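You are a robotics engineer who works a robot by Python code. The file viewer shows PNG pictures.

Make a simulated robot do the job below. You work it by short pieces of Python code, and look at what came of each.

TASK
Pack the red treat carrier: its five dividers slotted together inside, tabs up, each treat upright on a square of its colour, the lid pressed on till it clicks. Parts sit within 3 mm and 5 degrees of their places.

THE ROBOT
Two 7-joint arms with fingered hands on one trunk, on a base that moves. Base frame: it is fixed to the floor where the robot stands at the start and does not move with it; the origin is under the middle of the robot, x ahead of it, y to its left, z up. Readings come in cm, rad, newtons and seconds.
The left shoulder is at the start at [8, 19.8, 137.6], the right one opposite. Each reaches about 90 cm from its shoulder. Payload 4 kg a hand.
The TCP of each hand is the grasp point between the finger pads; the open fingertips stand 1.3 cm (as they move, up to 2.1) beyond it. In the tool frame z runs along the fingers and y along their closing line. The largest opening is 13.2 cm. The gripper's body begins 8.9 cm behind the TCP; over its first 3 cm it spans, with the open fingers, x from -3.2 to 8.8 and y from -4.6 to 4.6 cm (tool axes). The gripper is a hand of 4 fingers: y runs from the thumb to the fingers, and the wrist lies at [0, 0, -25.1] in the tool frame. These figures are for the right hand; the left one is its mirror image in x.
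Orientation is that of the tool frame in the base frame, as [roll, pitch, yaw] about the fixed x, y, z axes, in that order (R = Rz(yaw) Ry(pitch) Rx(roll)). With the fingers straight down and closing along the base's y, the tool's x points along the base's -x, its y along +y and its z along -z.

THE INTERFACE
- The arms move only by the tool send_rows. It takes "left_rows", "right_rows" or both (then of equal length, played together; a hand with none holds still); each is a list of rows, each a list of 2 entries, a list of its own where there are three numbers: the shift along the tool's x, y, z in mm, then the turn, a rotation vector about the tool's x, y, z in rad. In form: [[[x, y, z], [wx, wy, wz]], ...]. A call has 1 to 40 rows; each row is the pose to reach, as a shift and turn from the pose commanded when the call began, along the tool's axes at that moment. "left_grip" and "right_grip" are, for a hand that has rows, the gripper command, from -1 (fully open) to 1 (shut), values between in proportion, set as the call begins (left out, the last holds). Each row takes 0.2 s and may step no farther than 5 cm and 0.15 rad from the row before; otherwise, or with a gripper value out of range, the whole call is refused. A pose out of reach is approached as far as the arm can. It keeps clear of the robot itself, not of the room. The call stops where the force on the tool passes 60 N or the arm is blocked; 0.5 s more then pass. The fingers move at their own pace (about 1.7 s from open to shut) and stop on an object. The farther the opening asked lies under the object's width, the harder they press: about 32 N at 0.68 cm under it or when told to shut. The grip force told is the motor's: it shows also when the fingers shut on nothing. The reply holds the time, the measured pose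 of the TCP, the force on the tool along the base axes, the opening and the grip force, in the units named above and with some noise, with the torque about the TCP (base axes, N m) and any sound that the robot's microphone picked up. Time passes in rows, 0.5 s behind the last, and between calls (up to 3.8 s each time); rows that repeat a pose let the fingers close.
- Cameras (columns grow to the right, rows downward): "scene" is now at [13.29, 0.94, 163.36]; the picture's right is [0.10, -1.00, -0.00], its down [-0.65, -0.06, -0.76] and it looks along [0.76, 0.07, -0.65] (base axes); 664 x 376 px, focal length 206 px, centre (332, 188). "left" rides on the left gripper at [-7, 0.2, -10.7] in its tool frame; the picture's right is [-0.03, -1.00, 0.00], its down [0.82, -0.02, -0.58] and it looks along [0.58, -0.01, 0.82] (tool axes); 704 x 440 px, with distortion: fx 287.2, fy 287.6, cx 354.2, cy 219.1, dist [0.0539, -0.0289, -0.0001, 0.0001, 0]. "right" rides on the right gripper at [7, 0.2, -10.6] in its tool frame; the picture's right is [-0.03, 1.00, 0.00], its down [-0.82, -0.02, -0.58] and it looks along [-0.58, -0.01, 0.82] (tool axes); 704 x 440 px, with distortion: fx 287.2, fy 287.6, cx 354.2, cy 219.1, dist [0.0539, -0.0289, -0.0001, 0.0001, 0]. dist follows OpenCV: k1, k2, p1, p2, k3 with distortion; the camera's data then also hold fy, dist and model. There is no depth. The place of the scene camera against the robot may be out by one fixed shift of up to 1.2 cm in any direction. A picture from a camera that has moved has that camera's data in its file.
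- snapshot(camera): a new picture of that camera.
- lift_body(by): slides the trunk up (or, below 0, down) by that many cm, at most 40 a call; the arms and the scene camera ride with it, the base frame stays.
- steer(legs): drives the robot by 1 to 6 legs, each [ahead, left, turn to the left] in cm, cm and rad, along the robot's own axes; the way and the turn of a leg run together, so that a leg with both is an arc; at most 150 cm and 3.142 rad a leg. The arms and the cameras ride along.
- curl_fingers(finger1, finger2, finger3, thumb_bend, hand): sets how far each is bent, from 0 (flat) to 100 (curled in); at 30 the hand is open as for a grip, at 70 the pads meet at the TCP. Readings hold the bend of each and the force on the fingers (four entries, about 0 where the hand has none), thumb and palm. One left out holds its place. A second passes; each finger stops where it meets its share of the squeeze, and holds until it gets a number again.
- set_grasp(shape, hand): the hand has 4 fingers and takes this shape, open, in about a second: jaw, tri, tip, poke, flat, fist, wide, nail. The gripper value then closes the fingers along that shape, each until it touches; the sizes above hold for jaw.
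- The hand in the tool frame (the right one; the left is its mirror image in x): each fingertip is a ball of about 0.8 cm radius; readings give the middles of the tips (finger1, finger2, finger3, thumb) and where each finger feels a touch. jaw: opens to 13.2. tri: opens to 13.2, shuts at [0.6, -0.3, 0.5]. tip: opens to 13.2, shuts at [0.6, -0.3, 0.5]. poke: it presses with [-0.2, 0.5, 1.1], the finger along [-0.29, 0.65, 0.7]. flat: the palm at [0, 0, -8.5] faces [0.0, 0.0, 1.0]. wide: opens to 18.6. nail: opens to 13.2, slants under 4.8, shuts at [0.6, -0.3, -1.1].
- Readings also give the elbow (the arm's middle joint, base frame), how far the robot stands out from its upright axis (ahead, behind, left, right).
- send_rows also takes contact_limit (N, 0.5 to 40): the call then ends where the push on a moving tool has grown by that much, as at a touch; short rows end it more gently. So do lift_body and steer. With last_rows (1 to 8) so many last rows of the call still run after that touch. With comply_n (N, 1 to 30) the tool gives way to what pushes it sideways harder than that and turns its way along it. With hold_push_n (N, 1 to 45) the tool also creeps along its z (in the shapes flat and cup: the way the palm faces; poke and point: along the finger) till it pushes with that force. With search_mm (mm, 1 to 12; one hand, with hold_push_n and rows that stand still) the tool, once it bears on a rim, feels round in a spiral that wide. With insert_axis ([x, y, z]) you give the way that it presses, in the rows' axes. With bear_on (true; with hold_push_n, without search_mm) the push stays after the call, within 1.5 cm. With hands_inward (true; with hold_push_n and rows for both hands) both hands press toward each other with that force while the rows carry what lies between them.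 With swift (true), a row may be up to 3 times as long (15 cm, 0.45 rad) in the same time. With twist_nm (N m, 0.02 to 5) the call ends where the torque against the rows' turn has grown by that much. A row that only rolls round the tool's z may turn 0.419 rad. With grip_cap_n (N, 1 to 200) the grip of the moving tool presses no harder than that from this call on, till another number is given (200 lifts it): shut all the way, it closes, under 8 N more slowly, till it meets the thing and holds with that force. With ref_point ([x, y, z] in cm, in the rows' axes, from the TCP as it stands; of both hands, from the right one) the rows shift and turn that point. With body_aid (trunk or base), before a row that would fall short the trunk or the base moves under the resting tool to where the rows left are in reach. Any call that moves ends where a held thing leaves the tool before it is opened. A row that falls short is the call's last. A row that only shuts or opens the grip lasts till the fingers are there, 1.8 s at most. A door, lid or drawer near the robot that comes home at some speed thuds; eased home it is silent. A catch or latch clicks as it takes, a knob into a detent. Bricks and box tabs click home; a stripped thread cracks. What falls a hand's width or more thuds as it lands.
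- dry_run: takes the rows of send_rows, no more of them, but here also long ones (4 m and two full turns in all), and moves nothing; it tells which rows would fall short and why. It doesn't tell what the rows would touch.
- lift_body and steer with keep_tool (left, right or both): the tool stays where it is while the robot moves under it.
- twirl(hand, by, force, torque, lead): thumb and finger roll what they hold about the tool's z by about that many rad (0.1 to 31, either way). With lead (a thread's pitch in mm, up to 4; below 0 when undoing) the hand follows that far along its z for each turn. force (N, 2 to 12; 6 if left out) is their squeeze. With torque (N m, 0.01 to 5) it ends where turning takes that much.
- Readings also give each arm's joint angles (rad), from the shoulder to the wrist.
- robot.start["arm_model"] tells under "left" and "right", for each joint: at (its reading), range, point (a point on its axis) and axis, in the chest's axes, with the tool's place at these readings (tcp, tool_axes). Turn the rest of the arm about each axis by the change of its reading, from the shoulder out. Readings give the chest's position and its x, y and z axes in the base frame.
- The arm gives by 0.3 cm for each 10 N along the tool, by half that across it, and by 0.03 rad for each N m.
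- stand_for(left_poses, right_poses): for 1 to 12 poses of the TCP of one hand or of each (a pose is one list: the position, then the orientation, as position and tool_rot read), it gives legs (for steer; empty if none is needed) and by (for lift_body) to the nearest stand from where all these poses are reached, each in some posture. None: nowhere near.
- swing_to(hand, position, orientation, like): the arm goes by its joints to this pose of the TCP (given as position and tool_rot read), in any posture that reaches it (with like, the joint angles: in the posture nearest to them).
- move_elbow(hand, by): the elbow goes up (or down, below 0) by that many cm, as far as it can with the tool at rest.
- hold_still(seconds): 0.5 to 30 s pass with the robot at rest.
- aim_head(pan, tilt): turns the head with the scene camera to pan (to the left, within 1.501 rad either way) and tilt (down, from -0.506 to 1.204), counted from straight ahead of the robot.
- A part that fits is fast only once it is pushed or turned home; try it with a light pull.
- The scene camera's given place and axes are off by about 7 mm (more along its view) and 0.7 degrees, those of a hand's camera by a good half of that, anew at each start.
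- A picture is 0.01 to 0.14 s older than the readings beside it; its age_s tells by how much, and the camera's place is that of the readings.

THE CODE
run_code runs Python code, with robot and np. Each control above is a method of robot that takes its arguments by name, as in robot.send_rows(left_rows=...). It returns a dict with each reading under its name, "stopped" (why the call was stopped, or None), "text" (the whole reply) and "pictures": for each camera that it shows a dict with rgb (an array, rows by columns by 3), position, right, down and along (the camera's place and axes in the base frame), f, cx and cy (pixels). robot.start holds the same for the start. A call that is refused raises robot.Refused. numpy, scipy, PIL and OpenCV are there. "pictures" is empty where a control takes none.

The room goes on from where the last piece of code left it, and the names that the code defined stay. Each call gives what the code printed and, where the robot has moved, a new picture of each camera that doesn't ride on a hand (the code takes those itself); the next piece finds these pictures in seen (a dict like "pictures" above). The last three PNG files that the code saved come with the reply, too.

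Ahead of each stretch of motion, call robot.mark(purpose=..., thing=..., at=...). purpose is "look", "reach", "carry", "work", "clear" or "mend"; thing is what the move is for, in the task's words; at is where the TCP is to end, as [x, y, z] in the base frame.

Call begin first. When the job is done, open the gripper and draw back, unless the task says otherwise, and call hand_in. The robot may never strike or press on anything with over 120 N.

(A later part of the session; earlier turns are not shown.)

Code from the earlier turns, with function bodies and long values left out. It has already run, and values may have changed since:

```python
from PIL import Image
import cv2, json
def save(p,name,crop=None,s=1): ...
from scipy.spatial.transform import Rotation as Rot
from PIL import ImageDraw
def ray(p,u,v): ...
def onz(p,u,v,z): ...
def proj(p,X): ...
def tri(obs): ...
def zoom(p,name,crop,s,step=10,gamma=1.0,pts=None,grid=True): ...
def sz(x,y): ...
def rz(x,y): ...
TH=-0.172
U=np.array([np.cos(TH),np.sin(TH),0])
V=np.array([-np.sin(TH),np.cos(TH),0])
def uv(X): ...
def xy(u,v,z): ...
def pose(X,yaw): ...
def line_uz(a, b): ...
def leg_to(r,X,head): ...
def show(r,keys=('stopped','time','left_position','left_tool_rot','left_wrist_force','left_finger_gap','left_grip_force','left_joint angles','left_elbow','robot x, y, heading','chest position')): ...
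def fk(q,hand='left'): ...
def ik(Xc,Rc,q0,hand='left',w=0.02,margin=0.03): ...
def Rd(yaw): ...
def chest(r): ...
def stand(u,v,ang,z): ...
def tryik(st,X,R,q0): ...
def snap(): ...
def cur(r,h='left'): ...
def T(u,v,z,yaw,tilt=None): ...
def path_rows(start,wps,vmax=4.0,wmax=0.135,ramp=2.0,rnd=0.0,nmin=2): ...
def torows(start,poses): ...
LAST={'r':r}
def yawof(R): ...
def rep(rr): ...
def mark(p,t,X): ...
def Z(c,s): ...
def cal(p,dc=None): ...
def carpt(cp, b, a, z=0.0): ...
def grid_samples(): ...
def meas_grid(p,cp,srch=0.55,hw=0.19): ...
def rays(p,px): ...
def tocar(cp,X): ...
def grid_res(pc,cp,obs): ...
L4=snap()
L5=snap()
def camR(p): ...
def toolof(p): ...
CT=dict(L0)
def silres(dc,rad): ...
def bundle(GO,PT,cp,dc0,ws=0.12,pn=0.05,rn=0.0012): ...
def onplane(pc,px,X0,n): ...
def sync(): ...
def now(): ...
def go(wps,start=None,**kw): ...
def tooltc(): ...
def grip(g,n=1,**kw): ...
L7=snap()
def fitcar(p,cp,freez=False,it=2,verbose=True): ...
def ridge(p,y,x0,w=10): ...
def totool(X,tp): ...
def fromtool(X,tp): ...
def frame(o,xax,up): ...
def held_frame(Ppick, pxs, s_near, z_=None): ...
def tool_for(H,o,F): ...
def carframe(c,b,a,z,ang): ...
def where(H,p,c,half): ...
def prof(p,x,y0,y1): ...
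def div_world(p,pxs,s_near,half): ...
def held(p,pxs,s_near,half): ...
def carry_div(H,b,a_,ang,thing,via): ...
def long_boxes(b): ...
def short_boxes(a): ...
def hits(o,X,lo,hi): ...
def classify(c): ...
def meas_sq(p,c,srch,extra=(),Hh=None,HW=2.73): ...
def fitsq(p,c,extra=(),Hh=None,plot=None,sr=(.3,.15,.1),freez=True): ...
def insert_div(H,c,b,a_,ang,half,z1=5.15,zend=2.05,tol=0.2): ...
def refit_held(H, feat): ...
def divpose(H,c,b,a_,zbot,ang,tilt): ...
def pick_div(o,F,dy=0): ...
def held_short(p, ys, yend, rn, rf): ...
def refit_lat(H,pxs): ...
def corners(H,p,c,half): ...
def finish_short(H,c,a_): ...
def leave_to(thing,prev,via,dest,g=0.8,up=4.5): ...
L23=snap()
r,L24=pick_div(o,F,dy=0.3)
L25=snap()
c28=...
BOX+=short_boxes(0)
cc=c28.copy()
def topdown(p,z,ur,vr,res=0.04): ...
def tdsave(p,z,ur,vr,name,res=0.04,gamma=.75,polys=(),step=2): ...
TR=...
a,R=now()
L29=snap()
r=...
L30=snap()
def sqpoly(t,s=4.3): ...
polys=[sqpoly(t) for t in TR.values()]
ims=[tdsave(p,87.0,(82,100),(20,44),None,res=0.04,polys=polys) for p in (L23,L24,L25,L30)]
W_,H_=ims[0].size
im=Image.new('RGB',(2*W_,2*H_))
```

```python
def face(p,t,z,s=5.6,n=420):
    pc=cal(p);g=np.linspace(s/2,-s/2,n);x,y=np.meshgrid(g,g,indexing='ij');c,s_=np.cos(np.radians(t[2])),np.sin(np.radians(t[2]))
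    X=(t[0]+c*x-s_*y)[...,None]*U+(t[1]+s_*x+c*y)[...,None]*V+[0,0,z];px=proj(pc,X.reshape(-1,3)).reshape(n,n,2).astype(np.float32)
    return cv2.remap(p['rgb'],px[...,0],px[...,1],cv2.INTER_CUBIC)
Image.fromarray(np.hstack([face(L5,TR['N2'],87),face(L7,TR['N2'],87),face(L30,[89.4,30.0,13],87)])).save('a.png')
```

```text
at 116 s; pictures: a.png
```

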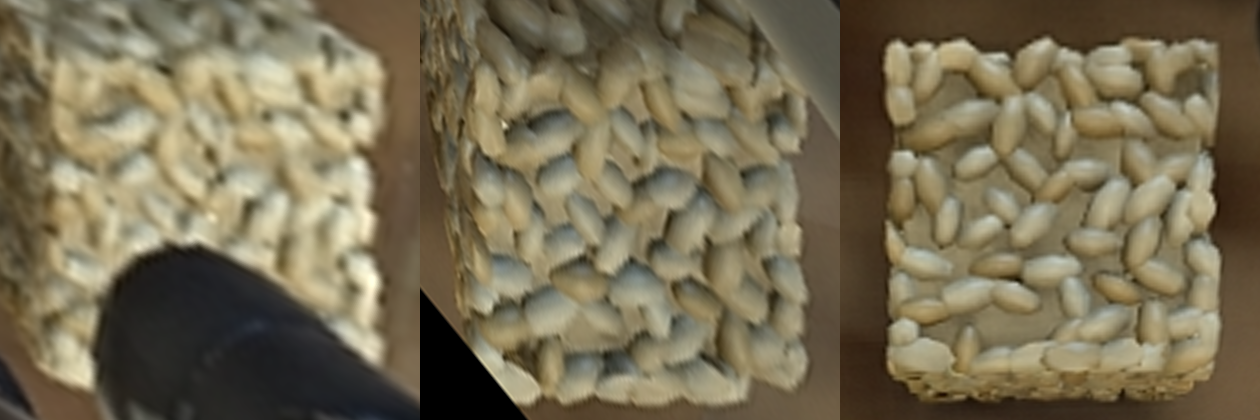

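```python
TR['N2']=[89.5,30.0,13]
mark('reach','short divider',xy(96.5,32.65,85.4))
r=go([T(96.5,32.65,90.5,85.9),T(96.5,32.65,88.5,85.9)],vmax=1.5,rnd=0.7,ramp=2,hold=2,left_grip=0.8,grip_cap_n=15)
L31=snap();save(L31,'l.png',s=2);a,R=toolof(L31);print(uv(a),yawof(R),r['left_fingertips']);zoom(L31,'a.png',(325,60,385,300),5)
```

```text
t 118.9 uvz [96.64  32.581 88.68 ] yaw 85.8 zax [ 0.315 -0.081] F [ 0.608  0.004 -0.1  ] M [ 0.015 -0.028  0.02 ] gap 1.29 gf 0.1 q [1.588, 0.131, 0.326, 1.454, 2.194, 2.454, 1.737] el [ 68.397  21.22  107.12 ] chest 137.3 stop None
  EXTRA: ["left joints allow a turn about the tool's z of: [4.887, -1.222]"]
[96.53  32.541 88.603] 85.779448576753 [[-1.79, 1.41, 0.5], [1.86, 1.43, 0.55], [1.83, -1.4, 0.54], [-1.8, -1.35, 0.44]]
at 119 s; pictures: scene, l.png, a.png
```

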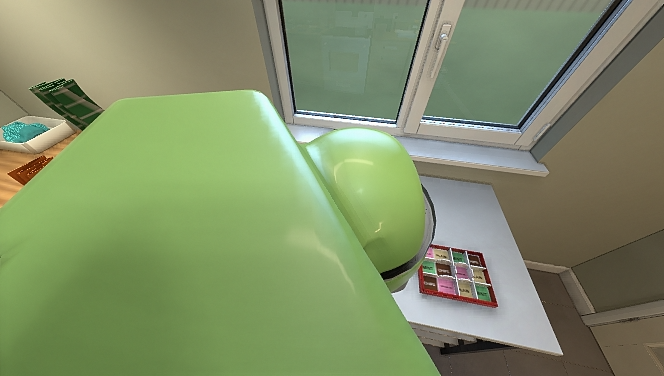

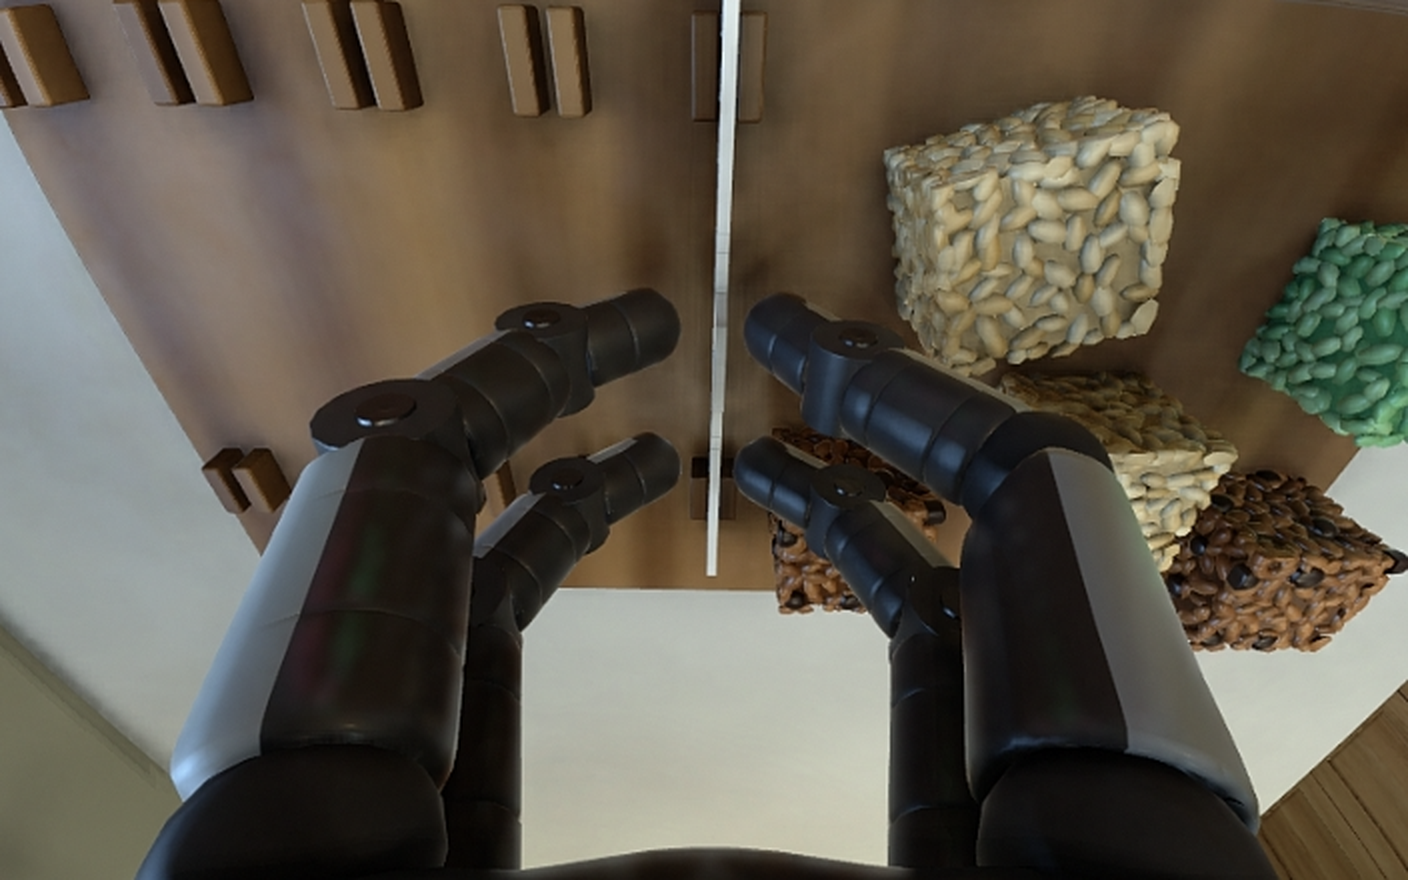

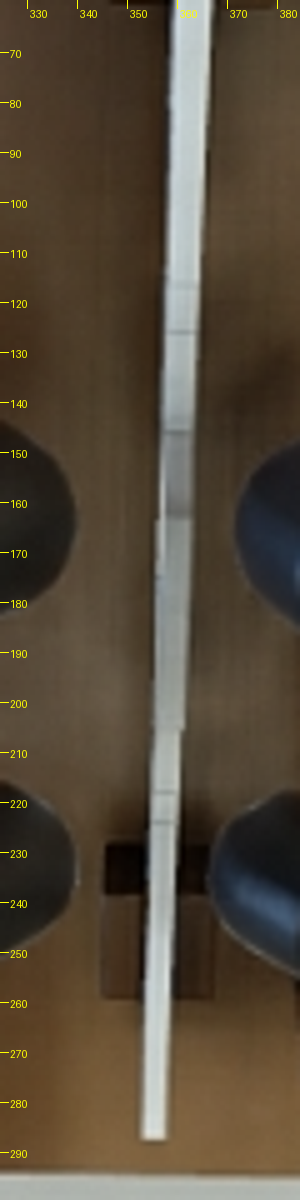

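```python
print(ridge(L31,20,365,8),ridge(L31,280,355,7),prof(L31,355,280,292))
o,F=div_world(L31,[(361.0,116.7),(360.7,125.9),(355.3,287.4)],-2.9,8.67)
r,L32=pick_div(o,F,dy=-0.15);tp=toolof(L32);print(totool(o,tp));zoom(L32,'a.png',(300,100,560,340),4)
print(ridge(L32,20,362,11),ridge(L32,315,353,9))
```

```text
(np.float64(364.5180128082062), np.float64(7.923700176218233)) (np.float64(355.45321435866015), np.float64(4.518407883986924)) [(np.float64(282.6), 6), (np.float64(287.3), -148)]
divider [96.335 32.598 85.349] yaw 85.91
[96.444 32.591 85.429]
t 120.8 uvz [96.513 32.549 85.47 ] yaw 86.2 zax [ 0.202 -0.071] F [0.047 0.313 0.1  ] M [ 0.012 -0.008  0.02 ] gap 1.29 gf 0.1 q [1.59, 0.154, 0.241, 1.429, 2.306, 2.295, 1.854] el [ 68.158  21.31  106.58 ] chest 137.3 stop None
  EXTRA: ["left joints allow a turn about the tool's z of: [5.061, -1.047]"]
[-0.021 -0.097  0.05 ]
(np.float64(365.5895902175056), np.float64(10.065125983208361)) (np.float64(353.1171736500171), np.float64(5.258756148241673))
at 121 s; pictures: scene, a.png
```

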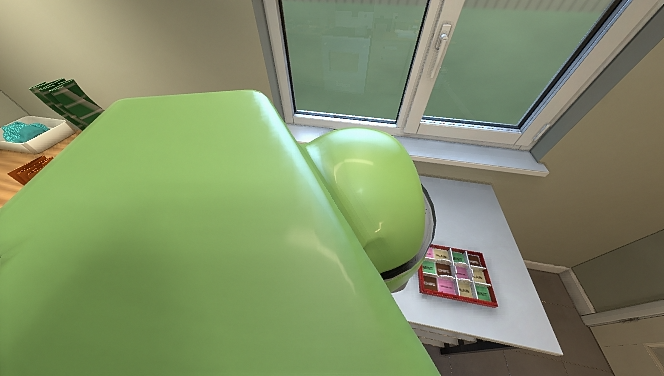

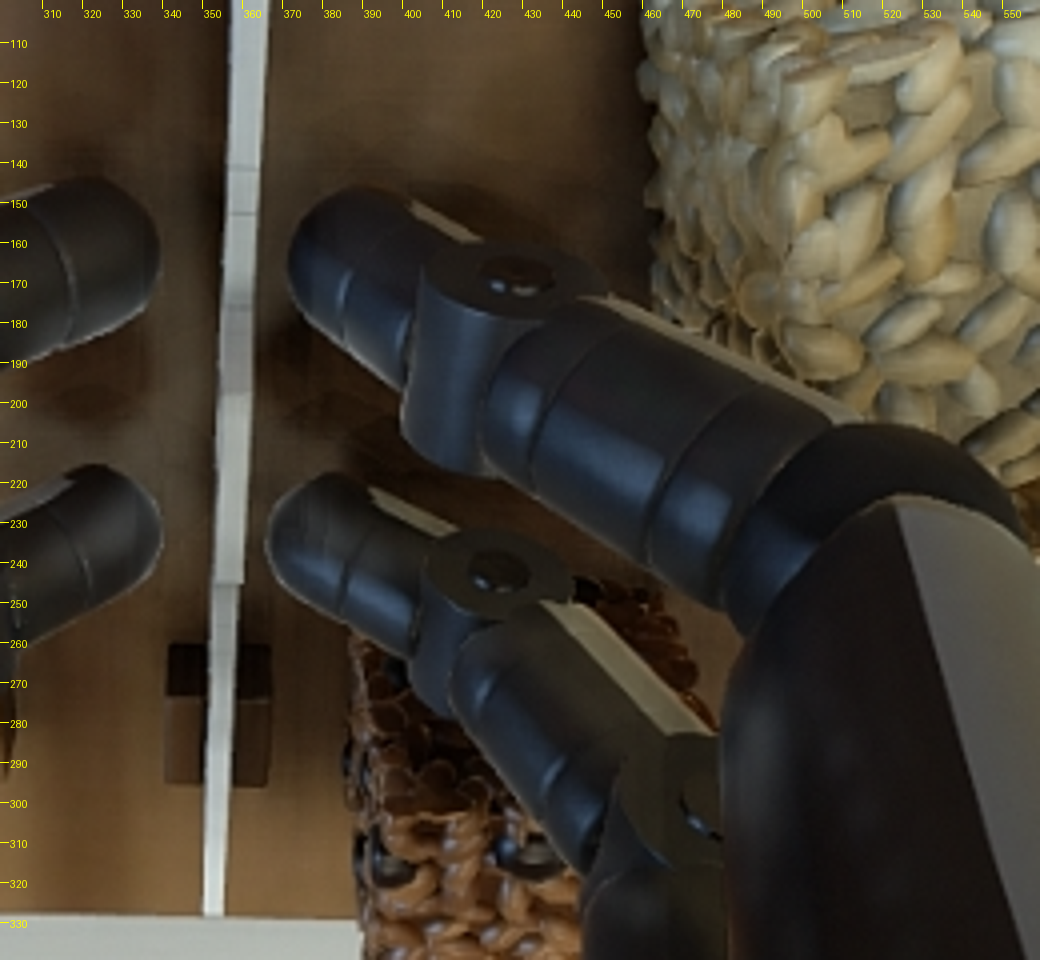

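```python
r=grip(1,grip_cap_n=15)
L33=snap();zoom(L33,'a.png',(330,110,385,340),4);print(prof(L33,356,130,260),ridge(L33,30,362,9),ridge(L33,315,352,7))
rn=(ridge(L33,30,362,9)[0],30);rf=(ridge(L33,315,352,7)[0],315)
H=held_short(L33,(141.3,152.6),328.3,rn,rf);print(H)
tgt=tool_for(H,*carframe(cc,0,5.8,5.9,0));st=now();mark('carry','short divider',tgt[0]-[0,0,3.65])
r=go([(st[0]+[0,0,8],st[1]),T(96,22,95,75),T(85,-6,94.5,15),(tgt[0]+[0,0,3],tgt[1]),tgt],vmax=3.2,rnd=0.8,ramp=3,hold=1)
L34=snap();c34=fitsq(L34,cc,Hh=H,sr=(.5,.3,.15,.1));where(H,L34,c34,8.67);save(L34,'l.png',s=1.5)
zoom(L34,'b.png',(330,110,385,340),4);print(prof(L34,355,130,260),prof(L34,353,300,345),[ridge(L34,y,356,8) for y in(20,60,90,165,310,322)])
```

```text
t 121.9 uvz [96.5   32.567 85.43 ] yaw 86.1 zax [ 0.194 -0.186] F [-1.118  0.009  0.9  ] M [ 0.026  0.025 -0.08 ] gap 0.0 gf 14.7 q [1.59, 0.154, 0.239, 1.429, 2.306, 2.295, 1.852] el [ 68.1    21.239 106.57 ] chest 137.3 stop None
  EXTRA: ["left joints allow a turn about the tool's z of: [5.061, -1.047]"]
  tips [[-1.76, 0.6, 0.56], [1.78, 0.53, 0.52], [1.83, -0.72, 0.55], [-1.86, -0.68, 0.44]] [9.0, 10.1, 8.8, 0.0, 11.2, 0.0]
[(np.float64(140.9), -4), (np.float64(151.6), -8), (np.float64(153.4), 11), (np.float64(168.7), -8), (np.float64(172.7), -11), (np.float64(175.8), -39), (np.float64(198.0), 36), (np.float64(245.7), -25)] (np.float64(361.47462962962965), np.float64(9.995185185185164)) (np.float64(351.89416082495177), np.float64(5.145184395001536))
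divider [96.395 32.661 85.329] yaw 85.98
(array([ 0.037, -0.015,  0.037]), array([[ 1.   ,  0.003, -0.001],
       [ 0.003, -1.   ,  0.001],
       [-0.001, -0.001, -1.   ]]))
t 127.9 uvz [ 80.032 -17.186  88.76 ] yaw -0.7 zax [-0.116 -0.09 ] F [ 1.362  0.338 -0.7  ] M [ 0.012 -0.008  0.02 ] gap 0.0 gf 15.4 q [0.244, 0.035, 0.408, 1.48, 2.173, 2.484, 1.55] el [ 62.877   7.776 107.17 ] chest 137.16 stop None
  EXTRA: ["left joints allow a turn about the tool's z of: [4.887, -1.396]"]
sq n 86 b-edges 38 mad 0.007 cp [ 80.19  -22.981  82.358] yaw -0.59 dw 0.021
held (b,a,ztop): near [-8.834  6.021  6.213] mid [-0.164  5.97   6.206] far [8.506 5.919 6.199]
[(np.float64(141.9), -1), (np.float64(153.7), 2), (np.float64(170.5), -13), (np.float64(173.4), -10), (np.float64(176.2), -22), (np.float64(178.8), 1), (np.float64(198.9), 61), (np.float64(246.5), -17), (np.float64(256.3), -6)] [(np.float64(330.4), -60)] [(np.float64(354.4558823529412), np.float64(4.088235294117624)), (np.float64(357.0892543859649), np.float64(11.579824561403484)), (np.float64(357.015687751004), np.float64(10.593624497991982)), (np.float64(356.04297456002337), np.float64(7.393369614746405)), (np.float64(352.81836648328397), np.float64(4.766144731273812)), (np.float64(352.3211465693656), np.float64(4.37081547550099))]
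at 128 s; pictures: scene, a.png, l.png, b.png
```

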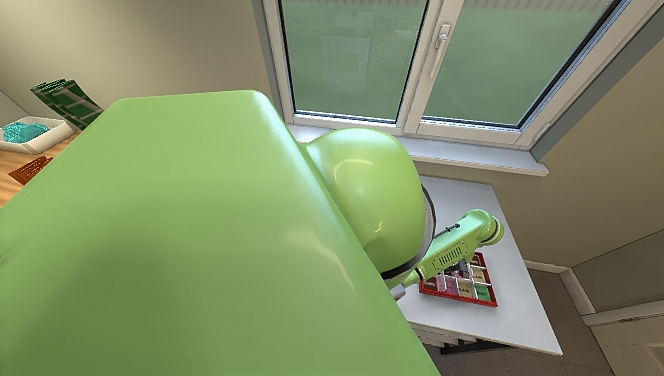

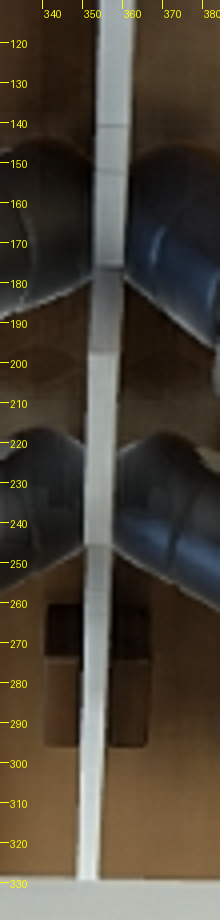

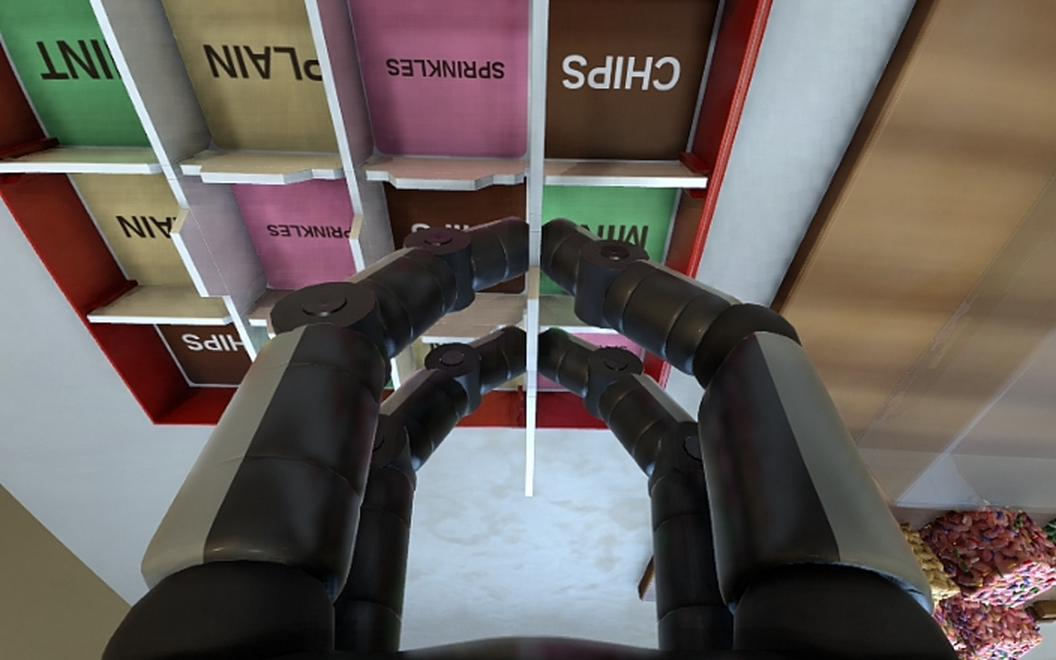

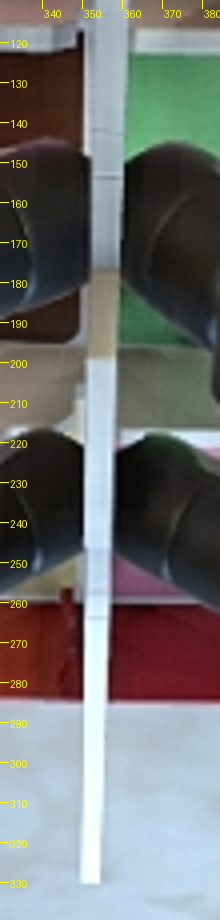

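```python
H=held_short(L33,(140.9,152.4),329.0,rn,rf)
H=refit_held(H,[(0,140.9,141.9,356),(0,152.4,153.7,356),(0,175.8,176.6,356),(1,198.0,198.9,355),(1,245.7,246.5,354),(0,329.0,330.4,352)])
H=refit_lat(H,[(356.05,165),(354.9,210),(352.8,310),(352.3,322)]);where(H,L34,c34,8.67)
r=go([divpose(H,c34,0.22,5.8,3.1,0,1.5),divpose(H,c34,0.22,5.8,2.6,0,2.4)],vmax=0.3,wmax=0.012,ramp=1,contact_limit=4)
L35=snap();c35=fitsq(L35,c34,Hh=H);W=corners(H,L35,c35,8.67);print(prof(L35,352,300,345))
if r['stopped'] is None and np.abs(W[:,1]-5.8).max()<0.25 and W[0,0]>-8.66:
    r,L36,c36=finish_short(H,c35,5.8);save(L36,'l.png',s=1.5)
else: save(L35,'l.png',s=1.5)
```

```text
divider [96.394 32.62  85.404] yaw 85.98
s [-3.123 -2.673 -1.683 -1.244  1.165  8.669] slip [ 0.052 -0.006 -0.007] -0.42849190195476267 res [ 0.125 -0.235  0.17  -0.079  0.043 -0.02 ]
lateral -0.019 yaw 0.45
held (b,a,ztop): near [-8.823  5.932  6.217] mid [-0.153  5.949  6.275] far [8.517 5.967 6.333]
t 129.4 uvz [ 80.512 -17.316  87.25 ] yaw -0.7 zax [ 2.002 -0.232] F [ 0.06   0.822 -0.6  ] M [ 0.013 -0.018  0.   ] gap 0.0 gf 15.3 q [0.232, 0.049, 0.351, 1.485, 2.225, 2.368, 1.637] el [ 62.62   7.62 106.04] chest 137.16 stop None
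  EXTRA: ["left joints allow a turn about the tool's z of: [4.887, -1.396]"]
sq n 68 b-edges 35 mad 0.007 cp [ 80.093 -23.191  82.339] yaw -0.57 dw 0.021
bottom corners [-8.296  5.664  2.126] [9.028 5.701 2.866]
[(np.float64(330.5), -57)]
t 132.9 uvz [ 80.198 -17.319  85.19 ] yaw -0.7 zax [-0.405 -0.315] F [ 2.382  0.312 -0.7  ] M [ 0.017 -0.038 -0.05 ] gap 0.0 gf 15.8 q [0.25, 0.073, 0.3, 1.452, 2.306, 2.306, 1.672] el [ 62.838   7.942 106.36 ] chest 137.16 stop stopped in row 15 (left hand): the force on the tool changed by as much as was asked; the commanded pose now lies on the row's line, as far along as the tool got
  EXTRA: ["left joints allow a turn about the tool's z of: [4.887, -1.222]", "stopped in row 15 (left hand): the force on the tool changed by as much as was asked; the commanded pose now lies on the row's line, as far along as the tool got"]
sq n 57 b-edges 33 mad 0.007 cp [ 80.263 -23.038  82.425] yaw -0.55 dw 0.014
bottom corners [-8.673  5.764  0.428] [8.667 5.777 0.456]
[(np.float64(330.6), -66)]
at 133 s; pictures: scene, l.png
```

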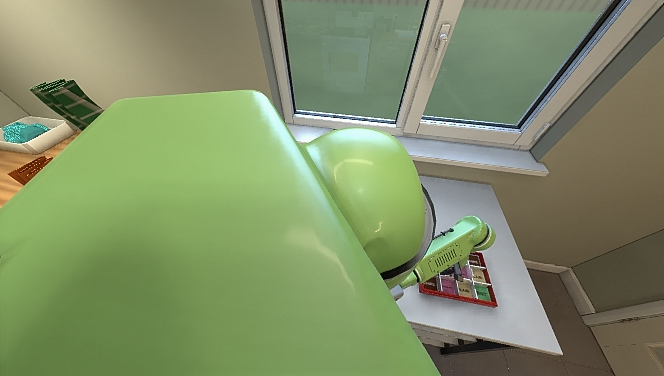

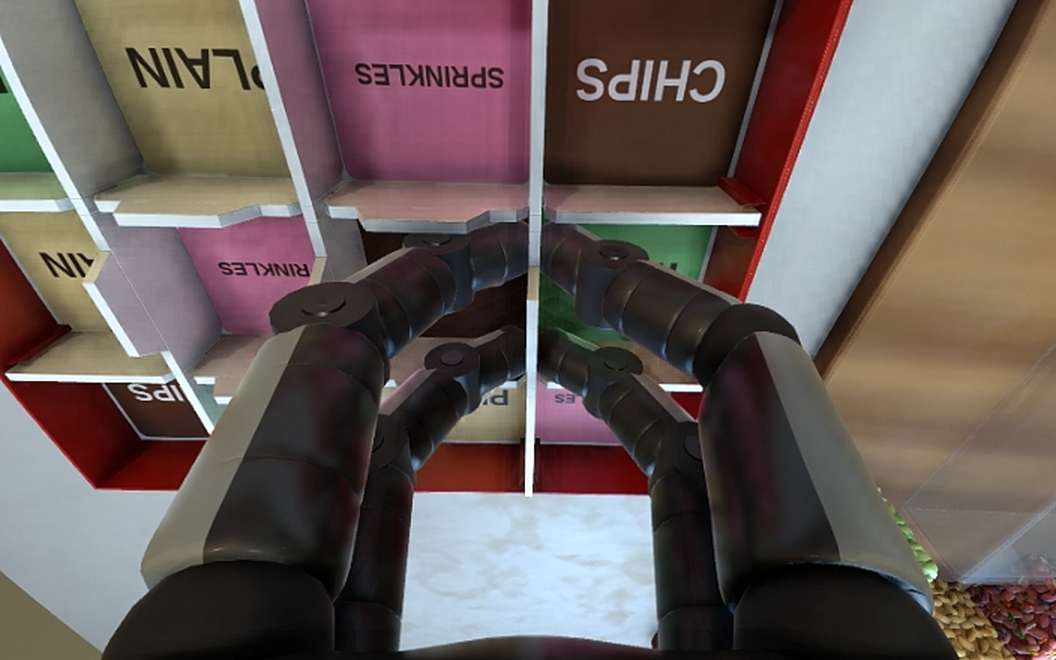

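```python
r=go([divpose(H,c36,0.0,5.8,-0.15,0,0)],vmax=0.15,wmax=0.012,ramp=1,contact_limit=7)
L37=snap();c37=fitsq(L37,c36,Hh=H);corners(H,L37,c37,8.67);print(prof(L37,352,300,345))
```

```text
t 134.2 uvz [ 80.235 -17.303  84.84 ] yaw -0.9 zax [-0.456  0.156] F [ 2.082 -1.465  2.   ] M [-0.039 -0.007 -0.02 ] gap 0.0 gf 15.2 q [0.25, 0.077, 0.293, 1.443, 2.311, 2.293, 1.679] el [ 62.838   7.942 106.36 ] chest 137.16 stop None
  EXTRA: ["left joints allow a turn about the tool's z of: [4.887, -1.222]"]
sq n 49 b-edges 28 mad 0.008 cp [ 80.196 -22.986  82.359] yaw -0.61 dw 0.024
bottom corners [-8.666  5.862  0.067] [8.674 5.87  0.079]
[(np.float64(330.7), -235), (np.float64(334.0), 184), (np.float64(336.2), -12)]
at 134 s; pictures: scene
```

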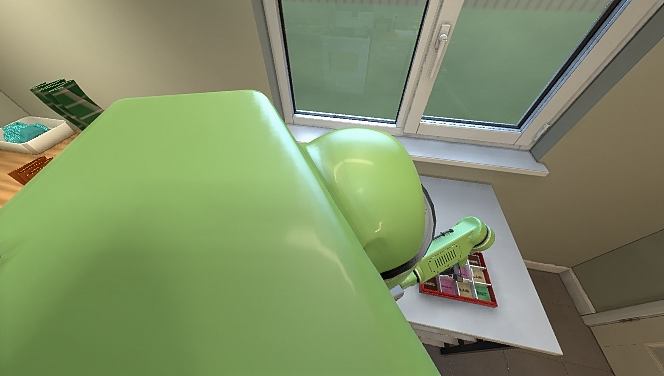

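```python
BOX+=short_boxes(5.8);cc=np.array([80.22,-23.05,82.41,np.radians(-0.58),5.8,5.8])
from scipy.spatial import cKDTree
ZB=83.0;TS=4.35;THt=4.15
def cube(t,zb=ZB,s=TS,h=THt):
    P=np.array(sqpoly(t,s));return np.array([xy(u,v,z) for z in(zb,zb+h) for u,v in P])
def hullmask(pc,X,ss=1,shape=(440,704)):
    if ((X-pc['position'])@pc['along']).min()<2: return np.zeros(shape,np.uint8)
    XX=np.array([a+(b-a)*t for a in X for b in X for t in(0,.5)]) if len(X)<=8 else X
    d=XX-pc['position'];ok=(d@pc['along'])>0.45*np.linalg.norm(d,axis=1)
    m=np.zeros(shape,np.uint8)
    if ok.sum()<3: return m
    px=proj(pc,XX[ok]);h=cv2.convexHull((px*16).astype(np.int32));cv2.fillConvexPoly(m,h,255,cv2.LINE_AA,4);return m
def fingermask(gap):
    ct=cal(CT);m=np.zeros((440,704),np.uint8);t=gap/2+.8
    dip=np.interp(gap,[0,1.4,5.3,13.2],[2.6,3.2,4.85,7.9]);pip=np.interp(gap,[0,1.4,5.3,13.2],[3.8,4.4,5.3,6.9])
    for x in(-1.8,1.8):
        for sg in(-1,1):
            J=np.array([[x,sg*t,.55],[x,sg*dip,-1.4],[x,sg*pip,-4.5],[x,sg*3.6,-7.5]]);Rr=[1.0,1.25,1.4,1.4]
            for i in range(3):
                for k in np.linspace(0,1,10):
                    c=J[i]*(1-k)+J[i+1]*k;rr=Rr[i]*(1-k)+Rr[i+1]*k;d=(c-ct['position'])@ct['along']
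                    q=proj(ct,c)[0];cv2.circle(m,(int(q[0]),int(q[1])),int(287*rr/d*1.08),255,-1)
    m[420:]=255;return m
def feats(p):
    lab=cv2.cvtColor(p['rgb'],cv2.COLOR_RGB2LAB).astype(np.float32);g=np.log(lab[...,0]+12)
    e=np.hypot(cv2.Sobel(g,cv2.CV_32F,1,0),cv2.Sobel(g,cv2.CV_32F,0,1));e=cv2.morphologyEx(e,cv2.MORPH_CLOSE,np.ones((5,5)));e=cv2.morphologyEx(e,cv2.MORPH_OPEN,np.ones((5,5)))
    lab=cv2.GaussianBlur(lab,(0,0),0.7);return np.dstack([g*2.0,lab[...,1]/5,lab[...,2]/7,np.log(e+.06)*1.6])
def fit_treat(p,t0,gap,others=(),zb=ZB,it=3,free_size=False):
    pc=cal(p);Fe=feats(p);t=np.array(t0,float);fm=fingermask(gap)>0;ign=fm.copy();s=TS
    for o_ in others: ign|=cv2.dilate(hullmask(pc,o_),np.ones((5,5)))>0
    rng=np.random.default_rng(0)
    for k in range(it):
        mg=(.9,.4,.25,.2)[k];inner=(hullmask(pc,cube(t,zb+mg/2,TS-2*mg,THt-mg/2))>200)&~fm
        ring=(hullmask(pc,cube(t,zb,TS+2*mg+2.2))>0)&~(hullmask(pc,cube(t,zb,TS+2*mg))>0)&~ign
        A,B=Fe[inner],Fe[ring];n=min(len(A),len(B),2500);A=A[rng.choice(len(A),n,False)];B=B[rng.choice(len(B),n,False)]
        reg=(hullmask(pc,cube(t,zb,TS+2*mg+1.2))>0)&~ign
        _,ix=cKDTree(np.vstack([A,B])).query(Fe[reg],11);w=np.zeros((440,704),np.float32);w[reg]=(ix<n).mean(1)*2-1
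        ys,xs=np.nonzero(reg);sl=(slice(ys.min(),ys.max()+1),slice(xs.min(),xs.max()+1));ws=w[sl]
        def f(x): return -(hullmask(pc,cube([x[0],x[1],x[2]*20],zb,x[3] if free_size else TS))[sl]*ws).sum()/255
        x=np.r_[t[:2],t[2]/20,s];best=f(x)
        for stp in ((.4,.2,.1,.05) if k==0 else (.15,.06,.025)):
            imp=True
            while imp:
                imp=False
                for j in range(4 if free_size else 3):
                    for sg in(-1,1):
                        y=x.copy();y[j]+=sg*stp;v=f(y)
                        if v<best-1e-6: x,best,imp=y,v,True
        t=np.array([x[0],x[1],x[2]*20]);s=x[3]
    return (t,s) if free_size else t
def draw_treats(p,ts,name,crop=(0,0,704,440),s=1.5,zb=ZB):
    pc=cal(p);im=Image.fromarray((255*(p['rgb']/255.)**.8).astype(np.uint8)).crop(crop);im=im.resize((int(im.width*s),int(im.height*s)),Image.BICUBIC);d=ImageDraw.Draw(im)
    for t in ts:
        X=cube(t,zb);dd=X-pc['position']
        if ((dd@pc['along'])<0.5*np.linalg.norm(dd,axis=1)).any(): continue
        q=(proj(pc,X)-crop[:2]+.5)*s
        for i in range(4):
            d.line([tuple(q[4+i]),tuple(q[4+(i+1)%4])],fill=(0,255,255));d.line([tuple(q[i]),tuple(q[(i+1)%4])],fill=(0,90,255))
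    im.save(name)
def oth(k): return [cube(t) for n,t in TR.items() if n!=k]
for p,k,g in[(L30,'N2',5.3),(L31,'N2',1.3),(L30,'N3',5.3),(L4,'G1',13.2),(L4,'P1',13.2),(L4,'P2',13.2),(L4,'P3',13.2),(L4,'N1',13.2),(L4,'C1',13.2),(L4,'G2',13.2),(L5,'C2',13.2),(L5,'G3',13.2),(L5,'C3',13.2)]:
    t,s=fit_treat(p,TR[k],g,oth(k),free_size=True);print(k,t,round(s,2));TR[k]=list(t)
draw_treats(L4,TR.values(),'a.png',(210,70,480,350),3.5);draw_treats(L5,TR.values(),'b.png',(0,40,290,270),3)
```

```text
N2 [89.425 29.975 13.   ] 4.35
N2 [89.375 30.025 13.3  ] 4.38
N3 [85.525 37.075 -2.   ] 4.45
G1 [99.625 19.25  -6.   ] 4.28
P1 [109.675  16.95    4.   ] 4.32
P2 [108.225  10.075 -37.7  ] 4.37
P3 [ 99.25   11.325 -19.   ] 4.39
N1 [101.375   5.325  -8.   ] 4.4
C1 [104.425  -0.75   58.7  ] 4.22
G2 [92.735 -2.875 24.8  ] 4.18
C2 [92.6   39.025 -3.   ] 4.25
G3 [78.475 33.125 -4.   ] 4.3
C3 [79.   41.55 -5.5 ] 4.38
at 134 s; pictures: a.png, b.png
```

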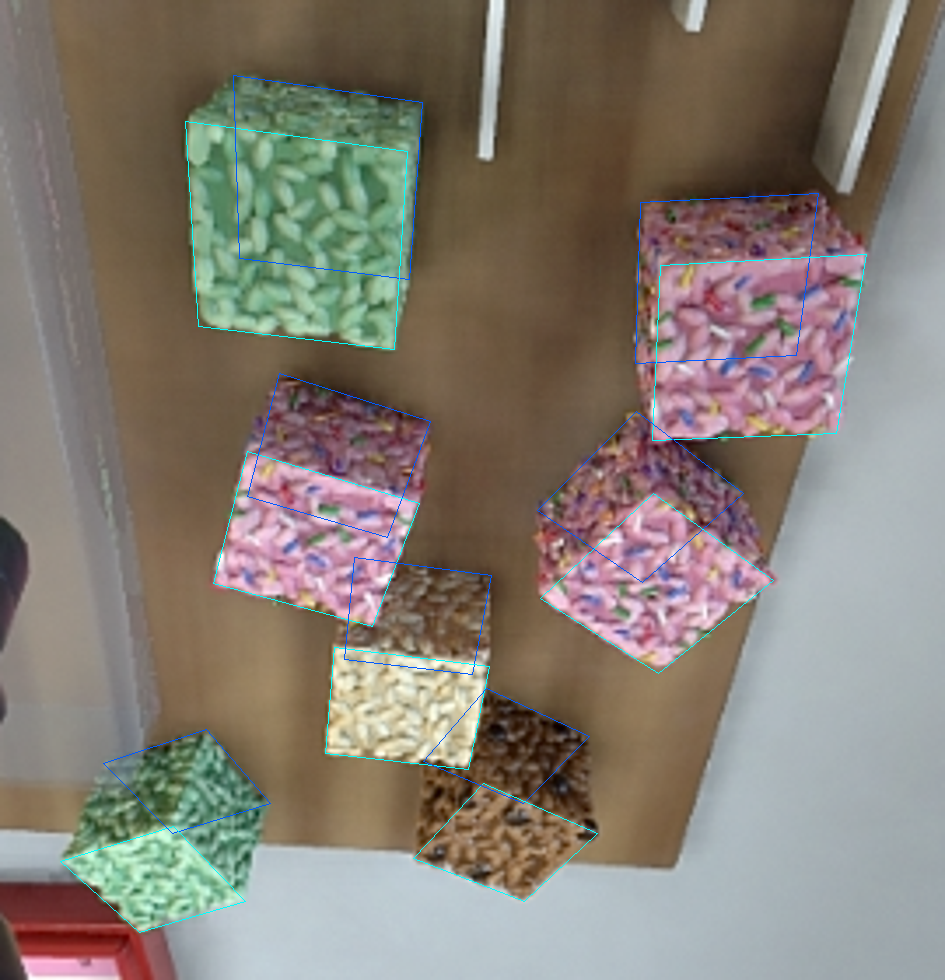

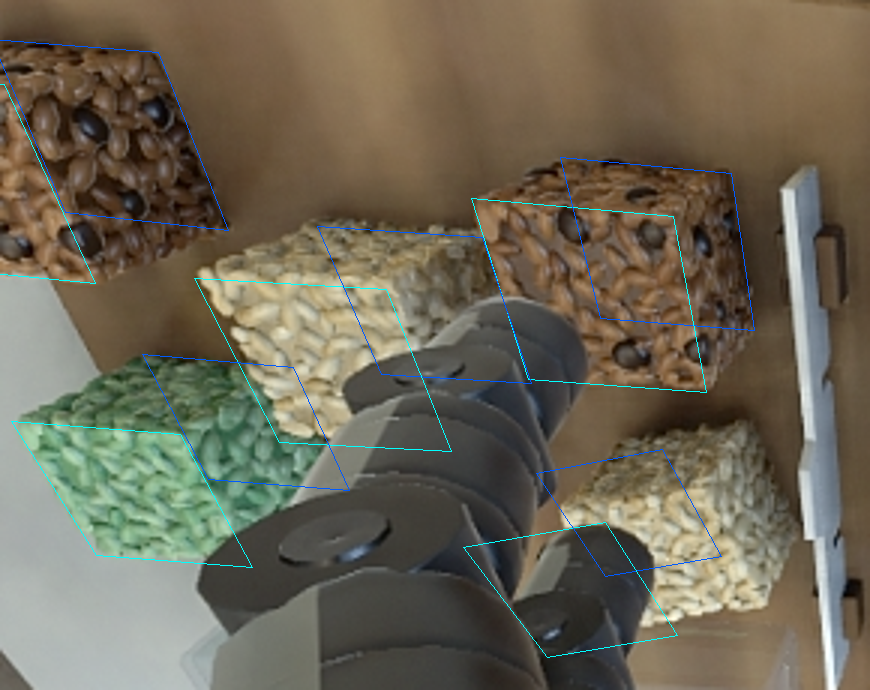

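```python
LID=[(94.4,25.5),(92.7,1.5),(74.6,2.8),(76.3,26.8)]
def pdist(A,B):
    A=np.array(A,np.float32);B=np.array(B,np.float32)
    def samp(P): return np.concatenate([np.linspace(P[i],P[(i+1)%len(P)],9) for i in range(len(P))])
    return min(min(-cv2.pointPolygonTest(B,(float(x),float(y)),True) for x,y in samp(A)),min(-cv2.pointPolygonTest(A,(float(x),float(y)),True) for x,y in samp(B)))
def foot(t,yaw,ymax=4.85):
    c,s=np.cos(np.radians(yaw)),np.sin(np.radians(yaw))
    return [[(t[0]+c*x-s*y*sg,t[1]+s*x+c*y*sg) for x,y in[(-2.7,2.2),(2.7,2.2),(2.7,ymax),(-2.7,ymax)]] for sg in(-1,1)]
CL={}
for k,t in TR.items():
    for d in(0,1):
        for n,t2 in list(TR.items())+[('lid',None)]:
            if n!=k: CL[k,d,n]=min(pdist(f,LID if n=='lid' else sqpoly(t2)) for f in foot(t,t[2]+90*d,4.3 if n=='lid' else 4.85))
        print(k,'yaw %.0f'%(t[2]+90*d),{n:round(CL[k,d,n],1) for n in list(TR)+['lid'] if n!=k and CL[k,d,n]<0.8})
```

```text
G1 yaw -6 {'P3': 0.5}
G1 yaw 84 {}
P1 yaw 4 {'P2': -0.8}
P1 yaw 94 {}
P2 yaw -38 {'P1': -0.8, 'N1': 0.2}
P2 yaw 52 {'P1': 0.6}
P3 yaw -19 {'G1': 0.4, 'N1': -1.1}
P3 yaw 71 {'N1': -0.1}
N1 yaw -8 {'P2': 0.5, 'P3': -1.4, 'C1': -0.8}
N1 yaw 82 {'P3': 0.6, 'C1': 0.1}
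C1 yaw 59 {'N1': -1.0}
C1 yaw 149 {'N1': 0.2}
G2 yaw 25 {'lid': -0.3}
G2 yaw 115 {}
C2 yaw -3 {}
C2 yaw 87 {'N3': -0.0}
N2 yaw 13 {'N3': 0.3, 'lid': -0.8}
N2 yaw 103 {'lid': 0.3}
N3 yaw -2 {'N2': 0.2}
N3 yaw 88 {'C2': -0.0, 'G3': -0.2, 'C3': -0.2}
G3 yaw -4 {}
G3 yaw 86 {'N3': -0.2}
C3 yaw -6 {}
C3 yaw 84 {'N3': -0.2}
at 134 s; pictures: none, as the robot has not moved
```

```python
NAME={'C':'chips treat','G':'mint treat','P':'sprinkles treat','N':'plain treat'}
ZG=87.05
def lerpyaw(y0,y1,f): return y0+(y1-y0)*f
def to_treat(k,yaw,g=0.15,up=5.0,zh=91.0,first=None):
    a,R=now();y0=yawof(R);t=TR[k];A=uv(a);mark('reach',NAME[k[0]],xy(t[0],t[1],ZG))
    B=np.array([t[0],t[1]]);zt_=93.6
    def pt(f,z): 
        q=A[:2]+(B-A[:2])*f;return T(q[0],q[1],z,lerpyaw(y0,yaw,f))
    wp=[(np.r_[a[:2],max(a[2]+up,91.0)],R),pt(.2,zt_),pt(.85,zt_),pt(1,zh+1.8),pt(1,zh)]
    st=now();ps=path_rows(st,wp,3.6,0.135,2.5,0.7);kw={}
    if first:   # rise with the fingers as they are, then open on the way
        n=next(i for i,(q,_) in enumerate(ps) if q[2]>a[2]+first)+1
        rr=robot.send_rows(left_rows=torows(st,ps[:n]));st=ps[n-1];ps=ps[n:]
    rr=robot.send_rows(left_rows=torows(st,ps+[ps[-1]]),left_grip=g,grip_cap_n=7);rep(rr)
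    p=snap();tt=fit_treat(p,t,rr['left_finger_gap'],oth(k));print(k,'was',np.array(t),'now',tt);TR[k]=list(tt)
    draw_treats(p,TR.values(),'l.png',(130,0,580,330),2);return p
a,R=now();mark('clear','short divider',a+[0,0,5]);r=grip(0.8)
p=to_treat('C2',-3,first=3.5)
```

```text
t 135.4 uvz [ 80.244 -17.058  84.58 ] yaw -0.9 zax [-0.57   0.215] F [0.39  0.677 0.5  ] M [-0.007  0.039  0.02 ] gap 1.49 gf 0.1 q [0.25, 0.075, 0.29, 1.443, 2.314, 2.29, 1.681] el [ 62.598   8.093 106.08 ] chest 137.16 stop None
  EXTRA: ["left joints allow a turn about the tool's z of: [4.887, -1.222]"]
  tips [[-1.73, 1.6, 0.51], [1.84, 1.5, 0.46], [1.81, -1.54, 0.51], [-1.77, -1.33, 0.5]] [0.5, 0.0, 0.1, 0.0, 0.1, 0.0]
t 141.1 uvz [92.718 38.852 90.77 ] yaw -3.0 zax [ 0.043 -0.266] F [ 0.625 -0.094  0.7  ] M [0.01  0.002 0.01 ] gap 5.58 gf 0.1 q [1.763, -0.086, 0.789, 1.18, 2.229, 2.412, 0.044] el [ 67.054  23.168 110.13 ] chest 137.2 stop None
  EXTRA: ["left joints allow a turn about the tool's z of: [3.316, -3.142]"]
C2 was [92.6   39.025 -3.   ] now [92.525 38.85  -1.5  ]
at 141 s; pictures: scene, l.png
```

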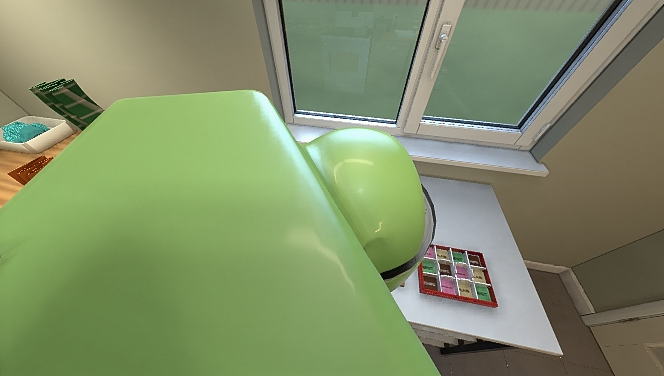

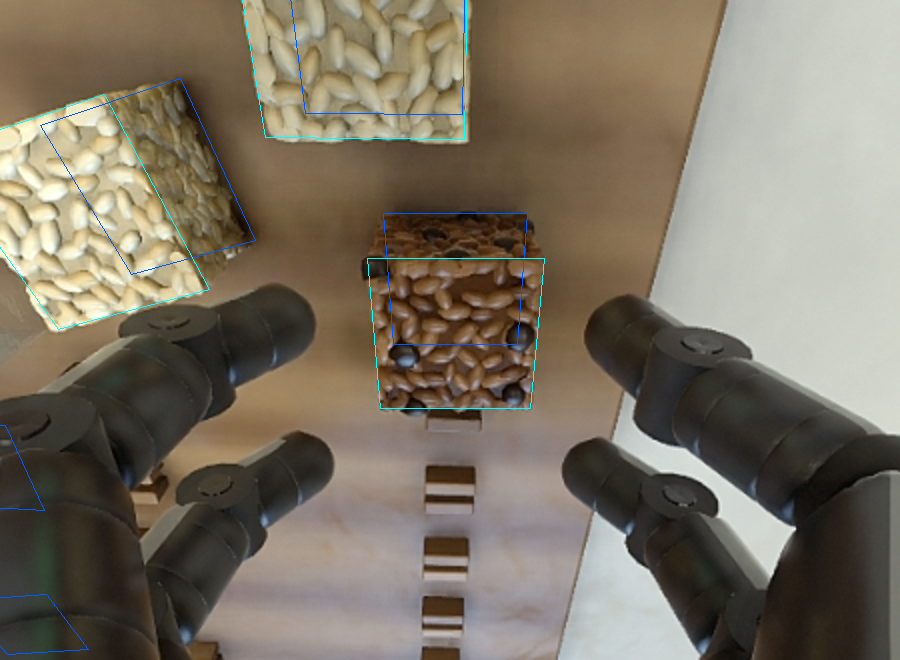

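```python
def near_yaw(ty,y): return y+((ty-y+45)%90-45)
def pick_treat(k):
    global HT
    a,R=now();t=TR[k];yw=near_yaw(t[2],yawof(R));tg=T(t[0],t[1],ZG,yw)
    rr=go([(tg[0]+[0,0,2.2],tg[1]),tg],vmax=0.9,ramp=1,rnd=.6,contact_limit=5,quiet=True)
    p=snap();tp=toolof(p);t=fit_treat(p,t,rr['left_finger_gap'],oth(k),it=2);e=totool(xy(t[0],t[1],ZG),tp);print('down: err in tool',e,'yaw',near_yaw(t[2],yw)-yawof(tp[1]),'stop',rr['stopped'],'F',rr['left_wrist_force'],rr['left_finger forces'])
    if rr['stopped']: draw_treats(p,[t],'l.png',(130,0,580,330),2);return None
    if abs(e[0])>0.12 or abs(e[1])>0.25 or abs(e[2])>0.2:
        go([T(t[0],t[1],ZG,yw)],vmax=0.3,ramp=.5,quiet=True,left_grip=0.24)
    rr=robot.send_rows(left_rows=[[[0,0,0],[0,0,0]]],left_grip=1,grip_cap_n=7);LAST['r']=rr
    print('gap',rr['left_finger_gap'],'gf',rr['left_grip_force'],'tips',rr['left_fingertips'],rr['left_finger forces'],'F',rr['left_wrist_force'])
    p=snap();tp=toolof(p);t=fit_treat(p,t,rr['left_finger_gap']+.2,oth(k),it=2);yw=near_yaw(t[2],yawof(tp[1]))
    HT=(totool(xy(t[0],t[1],ZB),tp),tp[1].T@Rot.from_euler('z',TH+np.radians(yw)).as_matrix());print('held at',HT[0],'yaw off',yw-yawof(tp[1]))
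    draw_treats(p,[t],'a.png',(200,60,510,330),2);return rr
r=pick_treat('C2')
```

```text
down: err in tool [ 0.128  0.016 -0.087] yaw 0.6224362865042865 stop None F [0.0, -0.3, 0.6] [0.0, 0.0, 0.0, 0.0, 0.0, 0.1]
gap 3.99 gf 7.4 tips [[-1.78, 2.75, 0.5], [1.8, 2.84, 0.53], [1.81, -2.64, 0.55], [-1.79, -2.75, 0.47]] [5.8, 5.4, 5.1, 0.0, 6.1, 0.0] F [-0.3, -0.2, -0.1]
held at [0.001 0.038 4.062] yaw off 0.6763391896965487
at 145 s; pictures: scene, a.png
```

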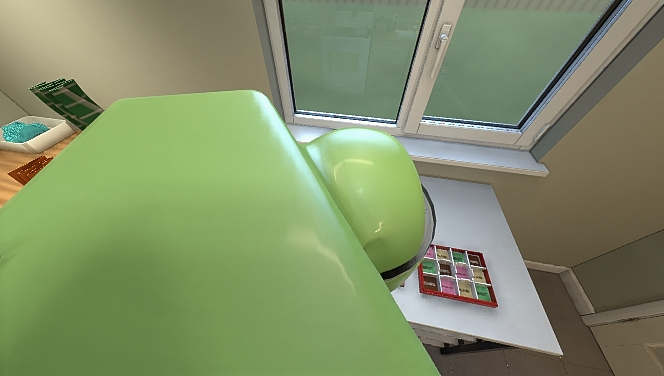

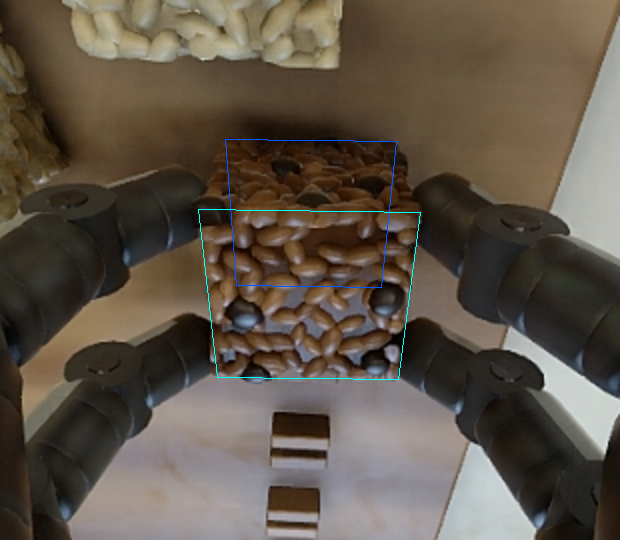

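```python
PLACED={}
def treat_tool(c,cell,zb,ang): return tool_for(HT,*carframe(c,cell[0]*5.8,cell[1]*5.8,zb,ang))
def held_box(p,c):
    tp=toolof(p);o=tocar(c,fromtool(HT[0],tp))[0];return [((o[0]-2.3,o[1]-2.3,o[2]),(o[0]+2.3,o[1]+2.3,o[2]+4.3))]
def held_where(p,c,cell,ang):
    tp=toolof(p);o=tocar(c,fromtool(HT[0],tp))[0];F=tp[1]@HT[1];e=o-[cell[0]*5.8,cell[1]*5.8,0]
    print('   treat vs cell',e,'yaw %.1f'%(yawof(F)-np.degrees(c[3])-ang));return e
def held_corners(p): 
    tp=toolof(p);return fromtool([HT[0]+HT[1]@[x*TS/2,y*TS/2,z] for z in(0,THt) for x,y in[(-1,-1),(1,-1),(1,1),(-1,1)]],tp)
def view_held(p,c,name='l.png',s=1.5):
    pc=cal(p);im=Image.fromarray(p['rgb']).resize((int(704*s),int(440*s)),Image.BICUBIC);d=ImageDraw.Draw(im);q=(proj(pc,held_corners(p))+.5)*s
    for i in range(4): d.line([tuple(q[4+i]),tuple(q[4+(i+1)%4])],fill=(0,255,255))
    d.line([tuple(q[0]),tuple(q[3])],fill=(0,255,255))
    for b in(-2.9,2.9):
        for a in np.arange(-11.5,11.6,1.0):
            X=carpt(c,b,a,2.25)
            if (X-pc['position'])@pc['along']>0.55*np.linalg.norm(X-pc['position']) and not 1.1<abs(a)<4.7: x,y=(proj(pc,X)[0]+.5)*s;d.ellipse([x-1.5,y-1.5,x+1.5,y+1.5],fill=(0,0,255))
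    for a in(-5.8,0,5.8):
        for b in np.arange(-8.5,8.6,1.0):
            X=carpt(c,b,a,2.25)
            if (X-pc['position'])@pc['along']>0.55*np.linalg.norm(X-pc['position']) and abs(b)>1.8: x,y=(proj(pc,X)[0]+.5)*s;d.ellipse([x-1.5,y-1.5,x+1.5,y+1.5],fill=(0,0,255))
    im.save(name)
def carry_treat(k,cell,ang,zh=4.3):
    global cH
    a,R=now();A=uv(a);tg=treat_tool(cc,cell,zh,ang);B=uv(tg[0]);y0=yawof(R);y1=yawof(tg[1]);mark('carry',NAME[k[0]],tg[0]-[0,0,zh])
    def pt(f,z): 
        q=A[:2]+(B[:2]-A[:2])*f;return T(q[0],q[1],z,lerpyaw(y0,y1,f))
    rr=go([(a+[0,0,6.3],R),pt(.15,94.4),pt(.88,94.4),(tg[0]+[0,0,2.6],tg[1]),tg],vmax=3.3,rnd=0.6,ramp=2.5,hold=1)
    p=snap();print('   fingers',rr['left_finger forces']);cH=fitsq(p,cc,extra=held_box(p,cc),sr=(.45,.25,.12));held_where(p,cH,cell,ang);view_held(p,cH);return rr
r=carry_treat('C2',(1,-1.5),0)
```

```text
t 151.7 uvz [ 85.576 -32.036  90.84 ] yaw -1.7 zax [ 0.452 -0.219] F [-0.283  0.458 -0.7  ] M [-0.033  0.015  0.   ] gap 4.0 gf 7.1 q [0.173, 0.705, 0.086, 0.918, 2.419, 2.101, 1.859] el [ 69.703  -5.166 115.18 ] chest 137.48 stop None
  EXTRA: ["left joints allow a turn about the tool's z of: [4.887, -1.047]"]
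   fingers [6.0, 5.2, 5.2, 0.1, 6.2, 0.0]
sq n 56 b-edges 27 mad 0.011 cp [ 80.202 -23.1    82.419] yaw -0.52 dw -0.004
   treat vs cell [-0.31  -0.163  4.223] yaw -0.4
at 152 s; pictures: scene, l.png
```

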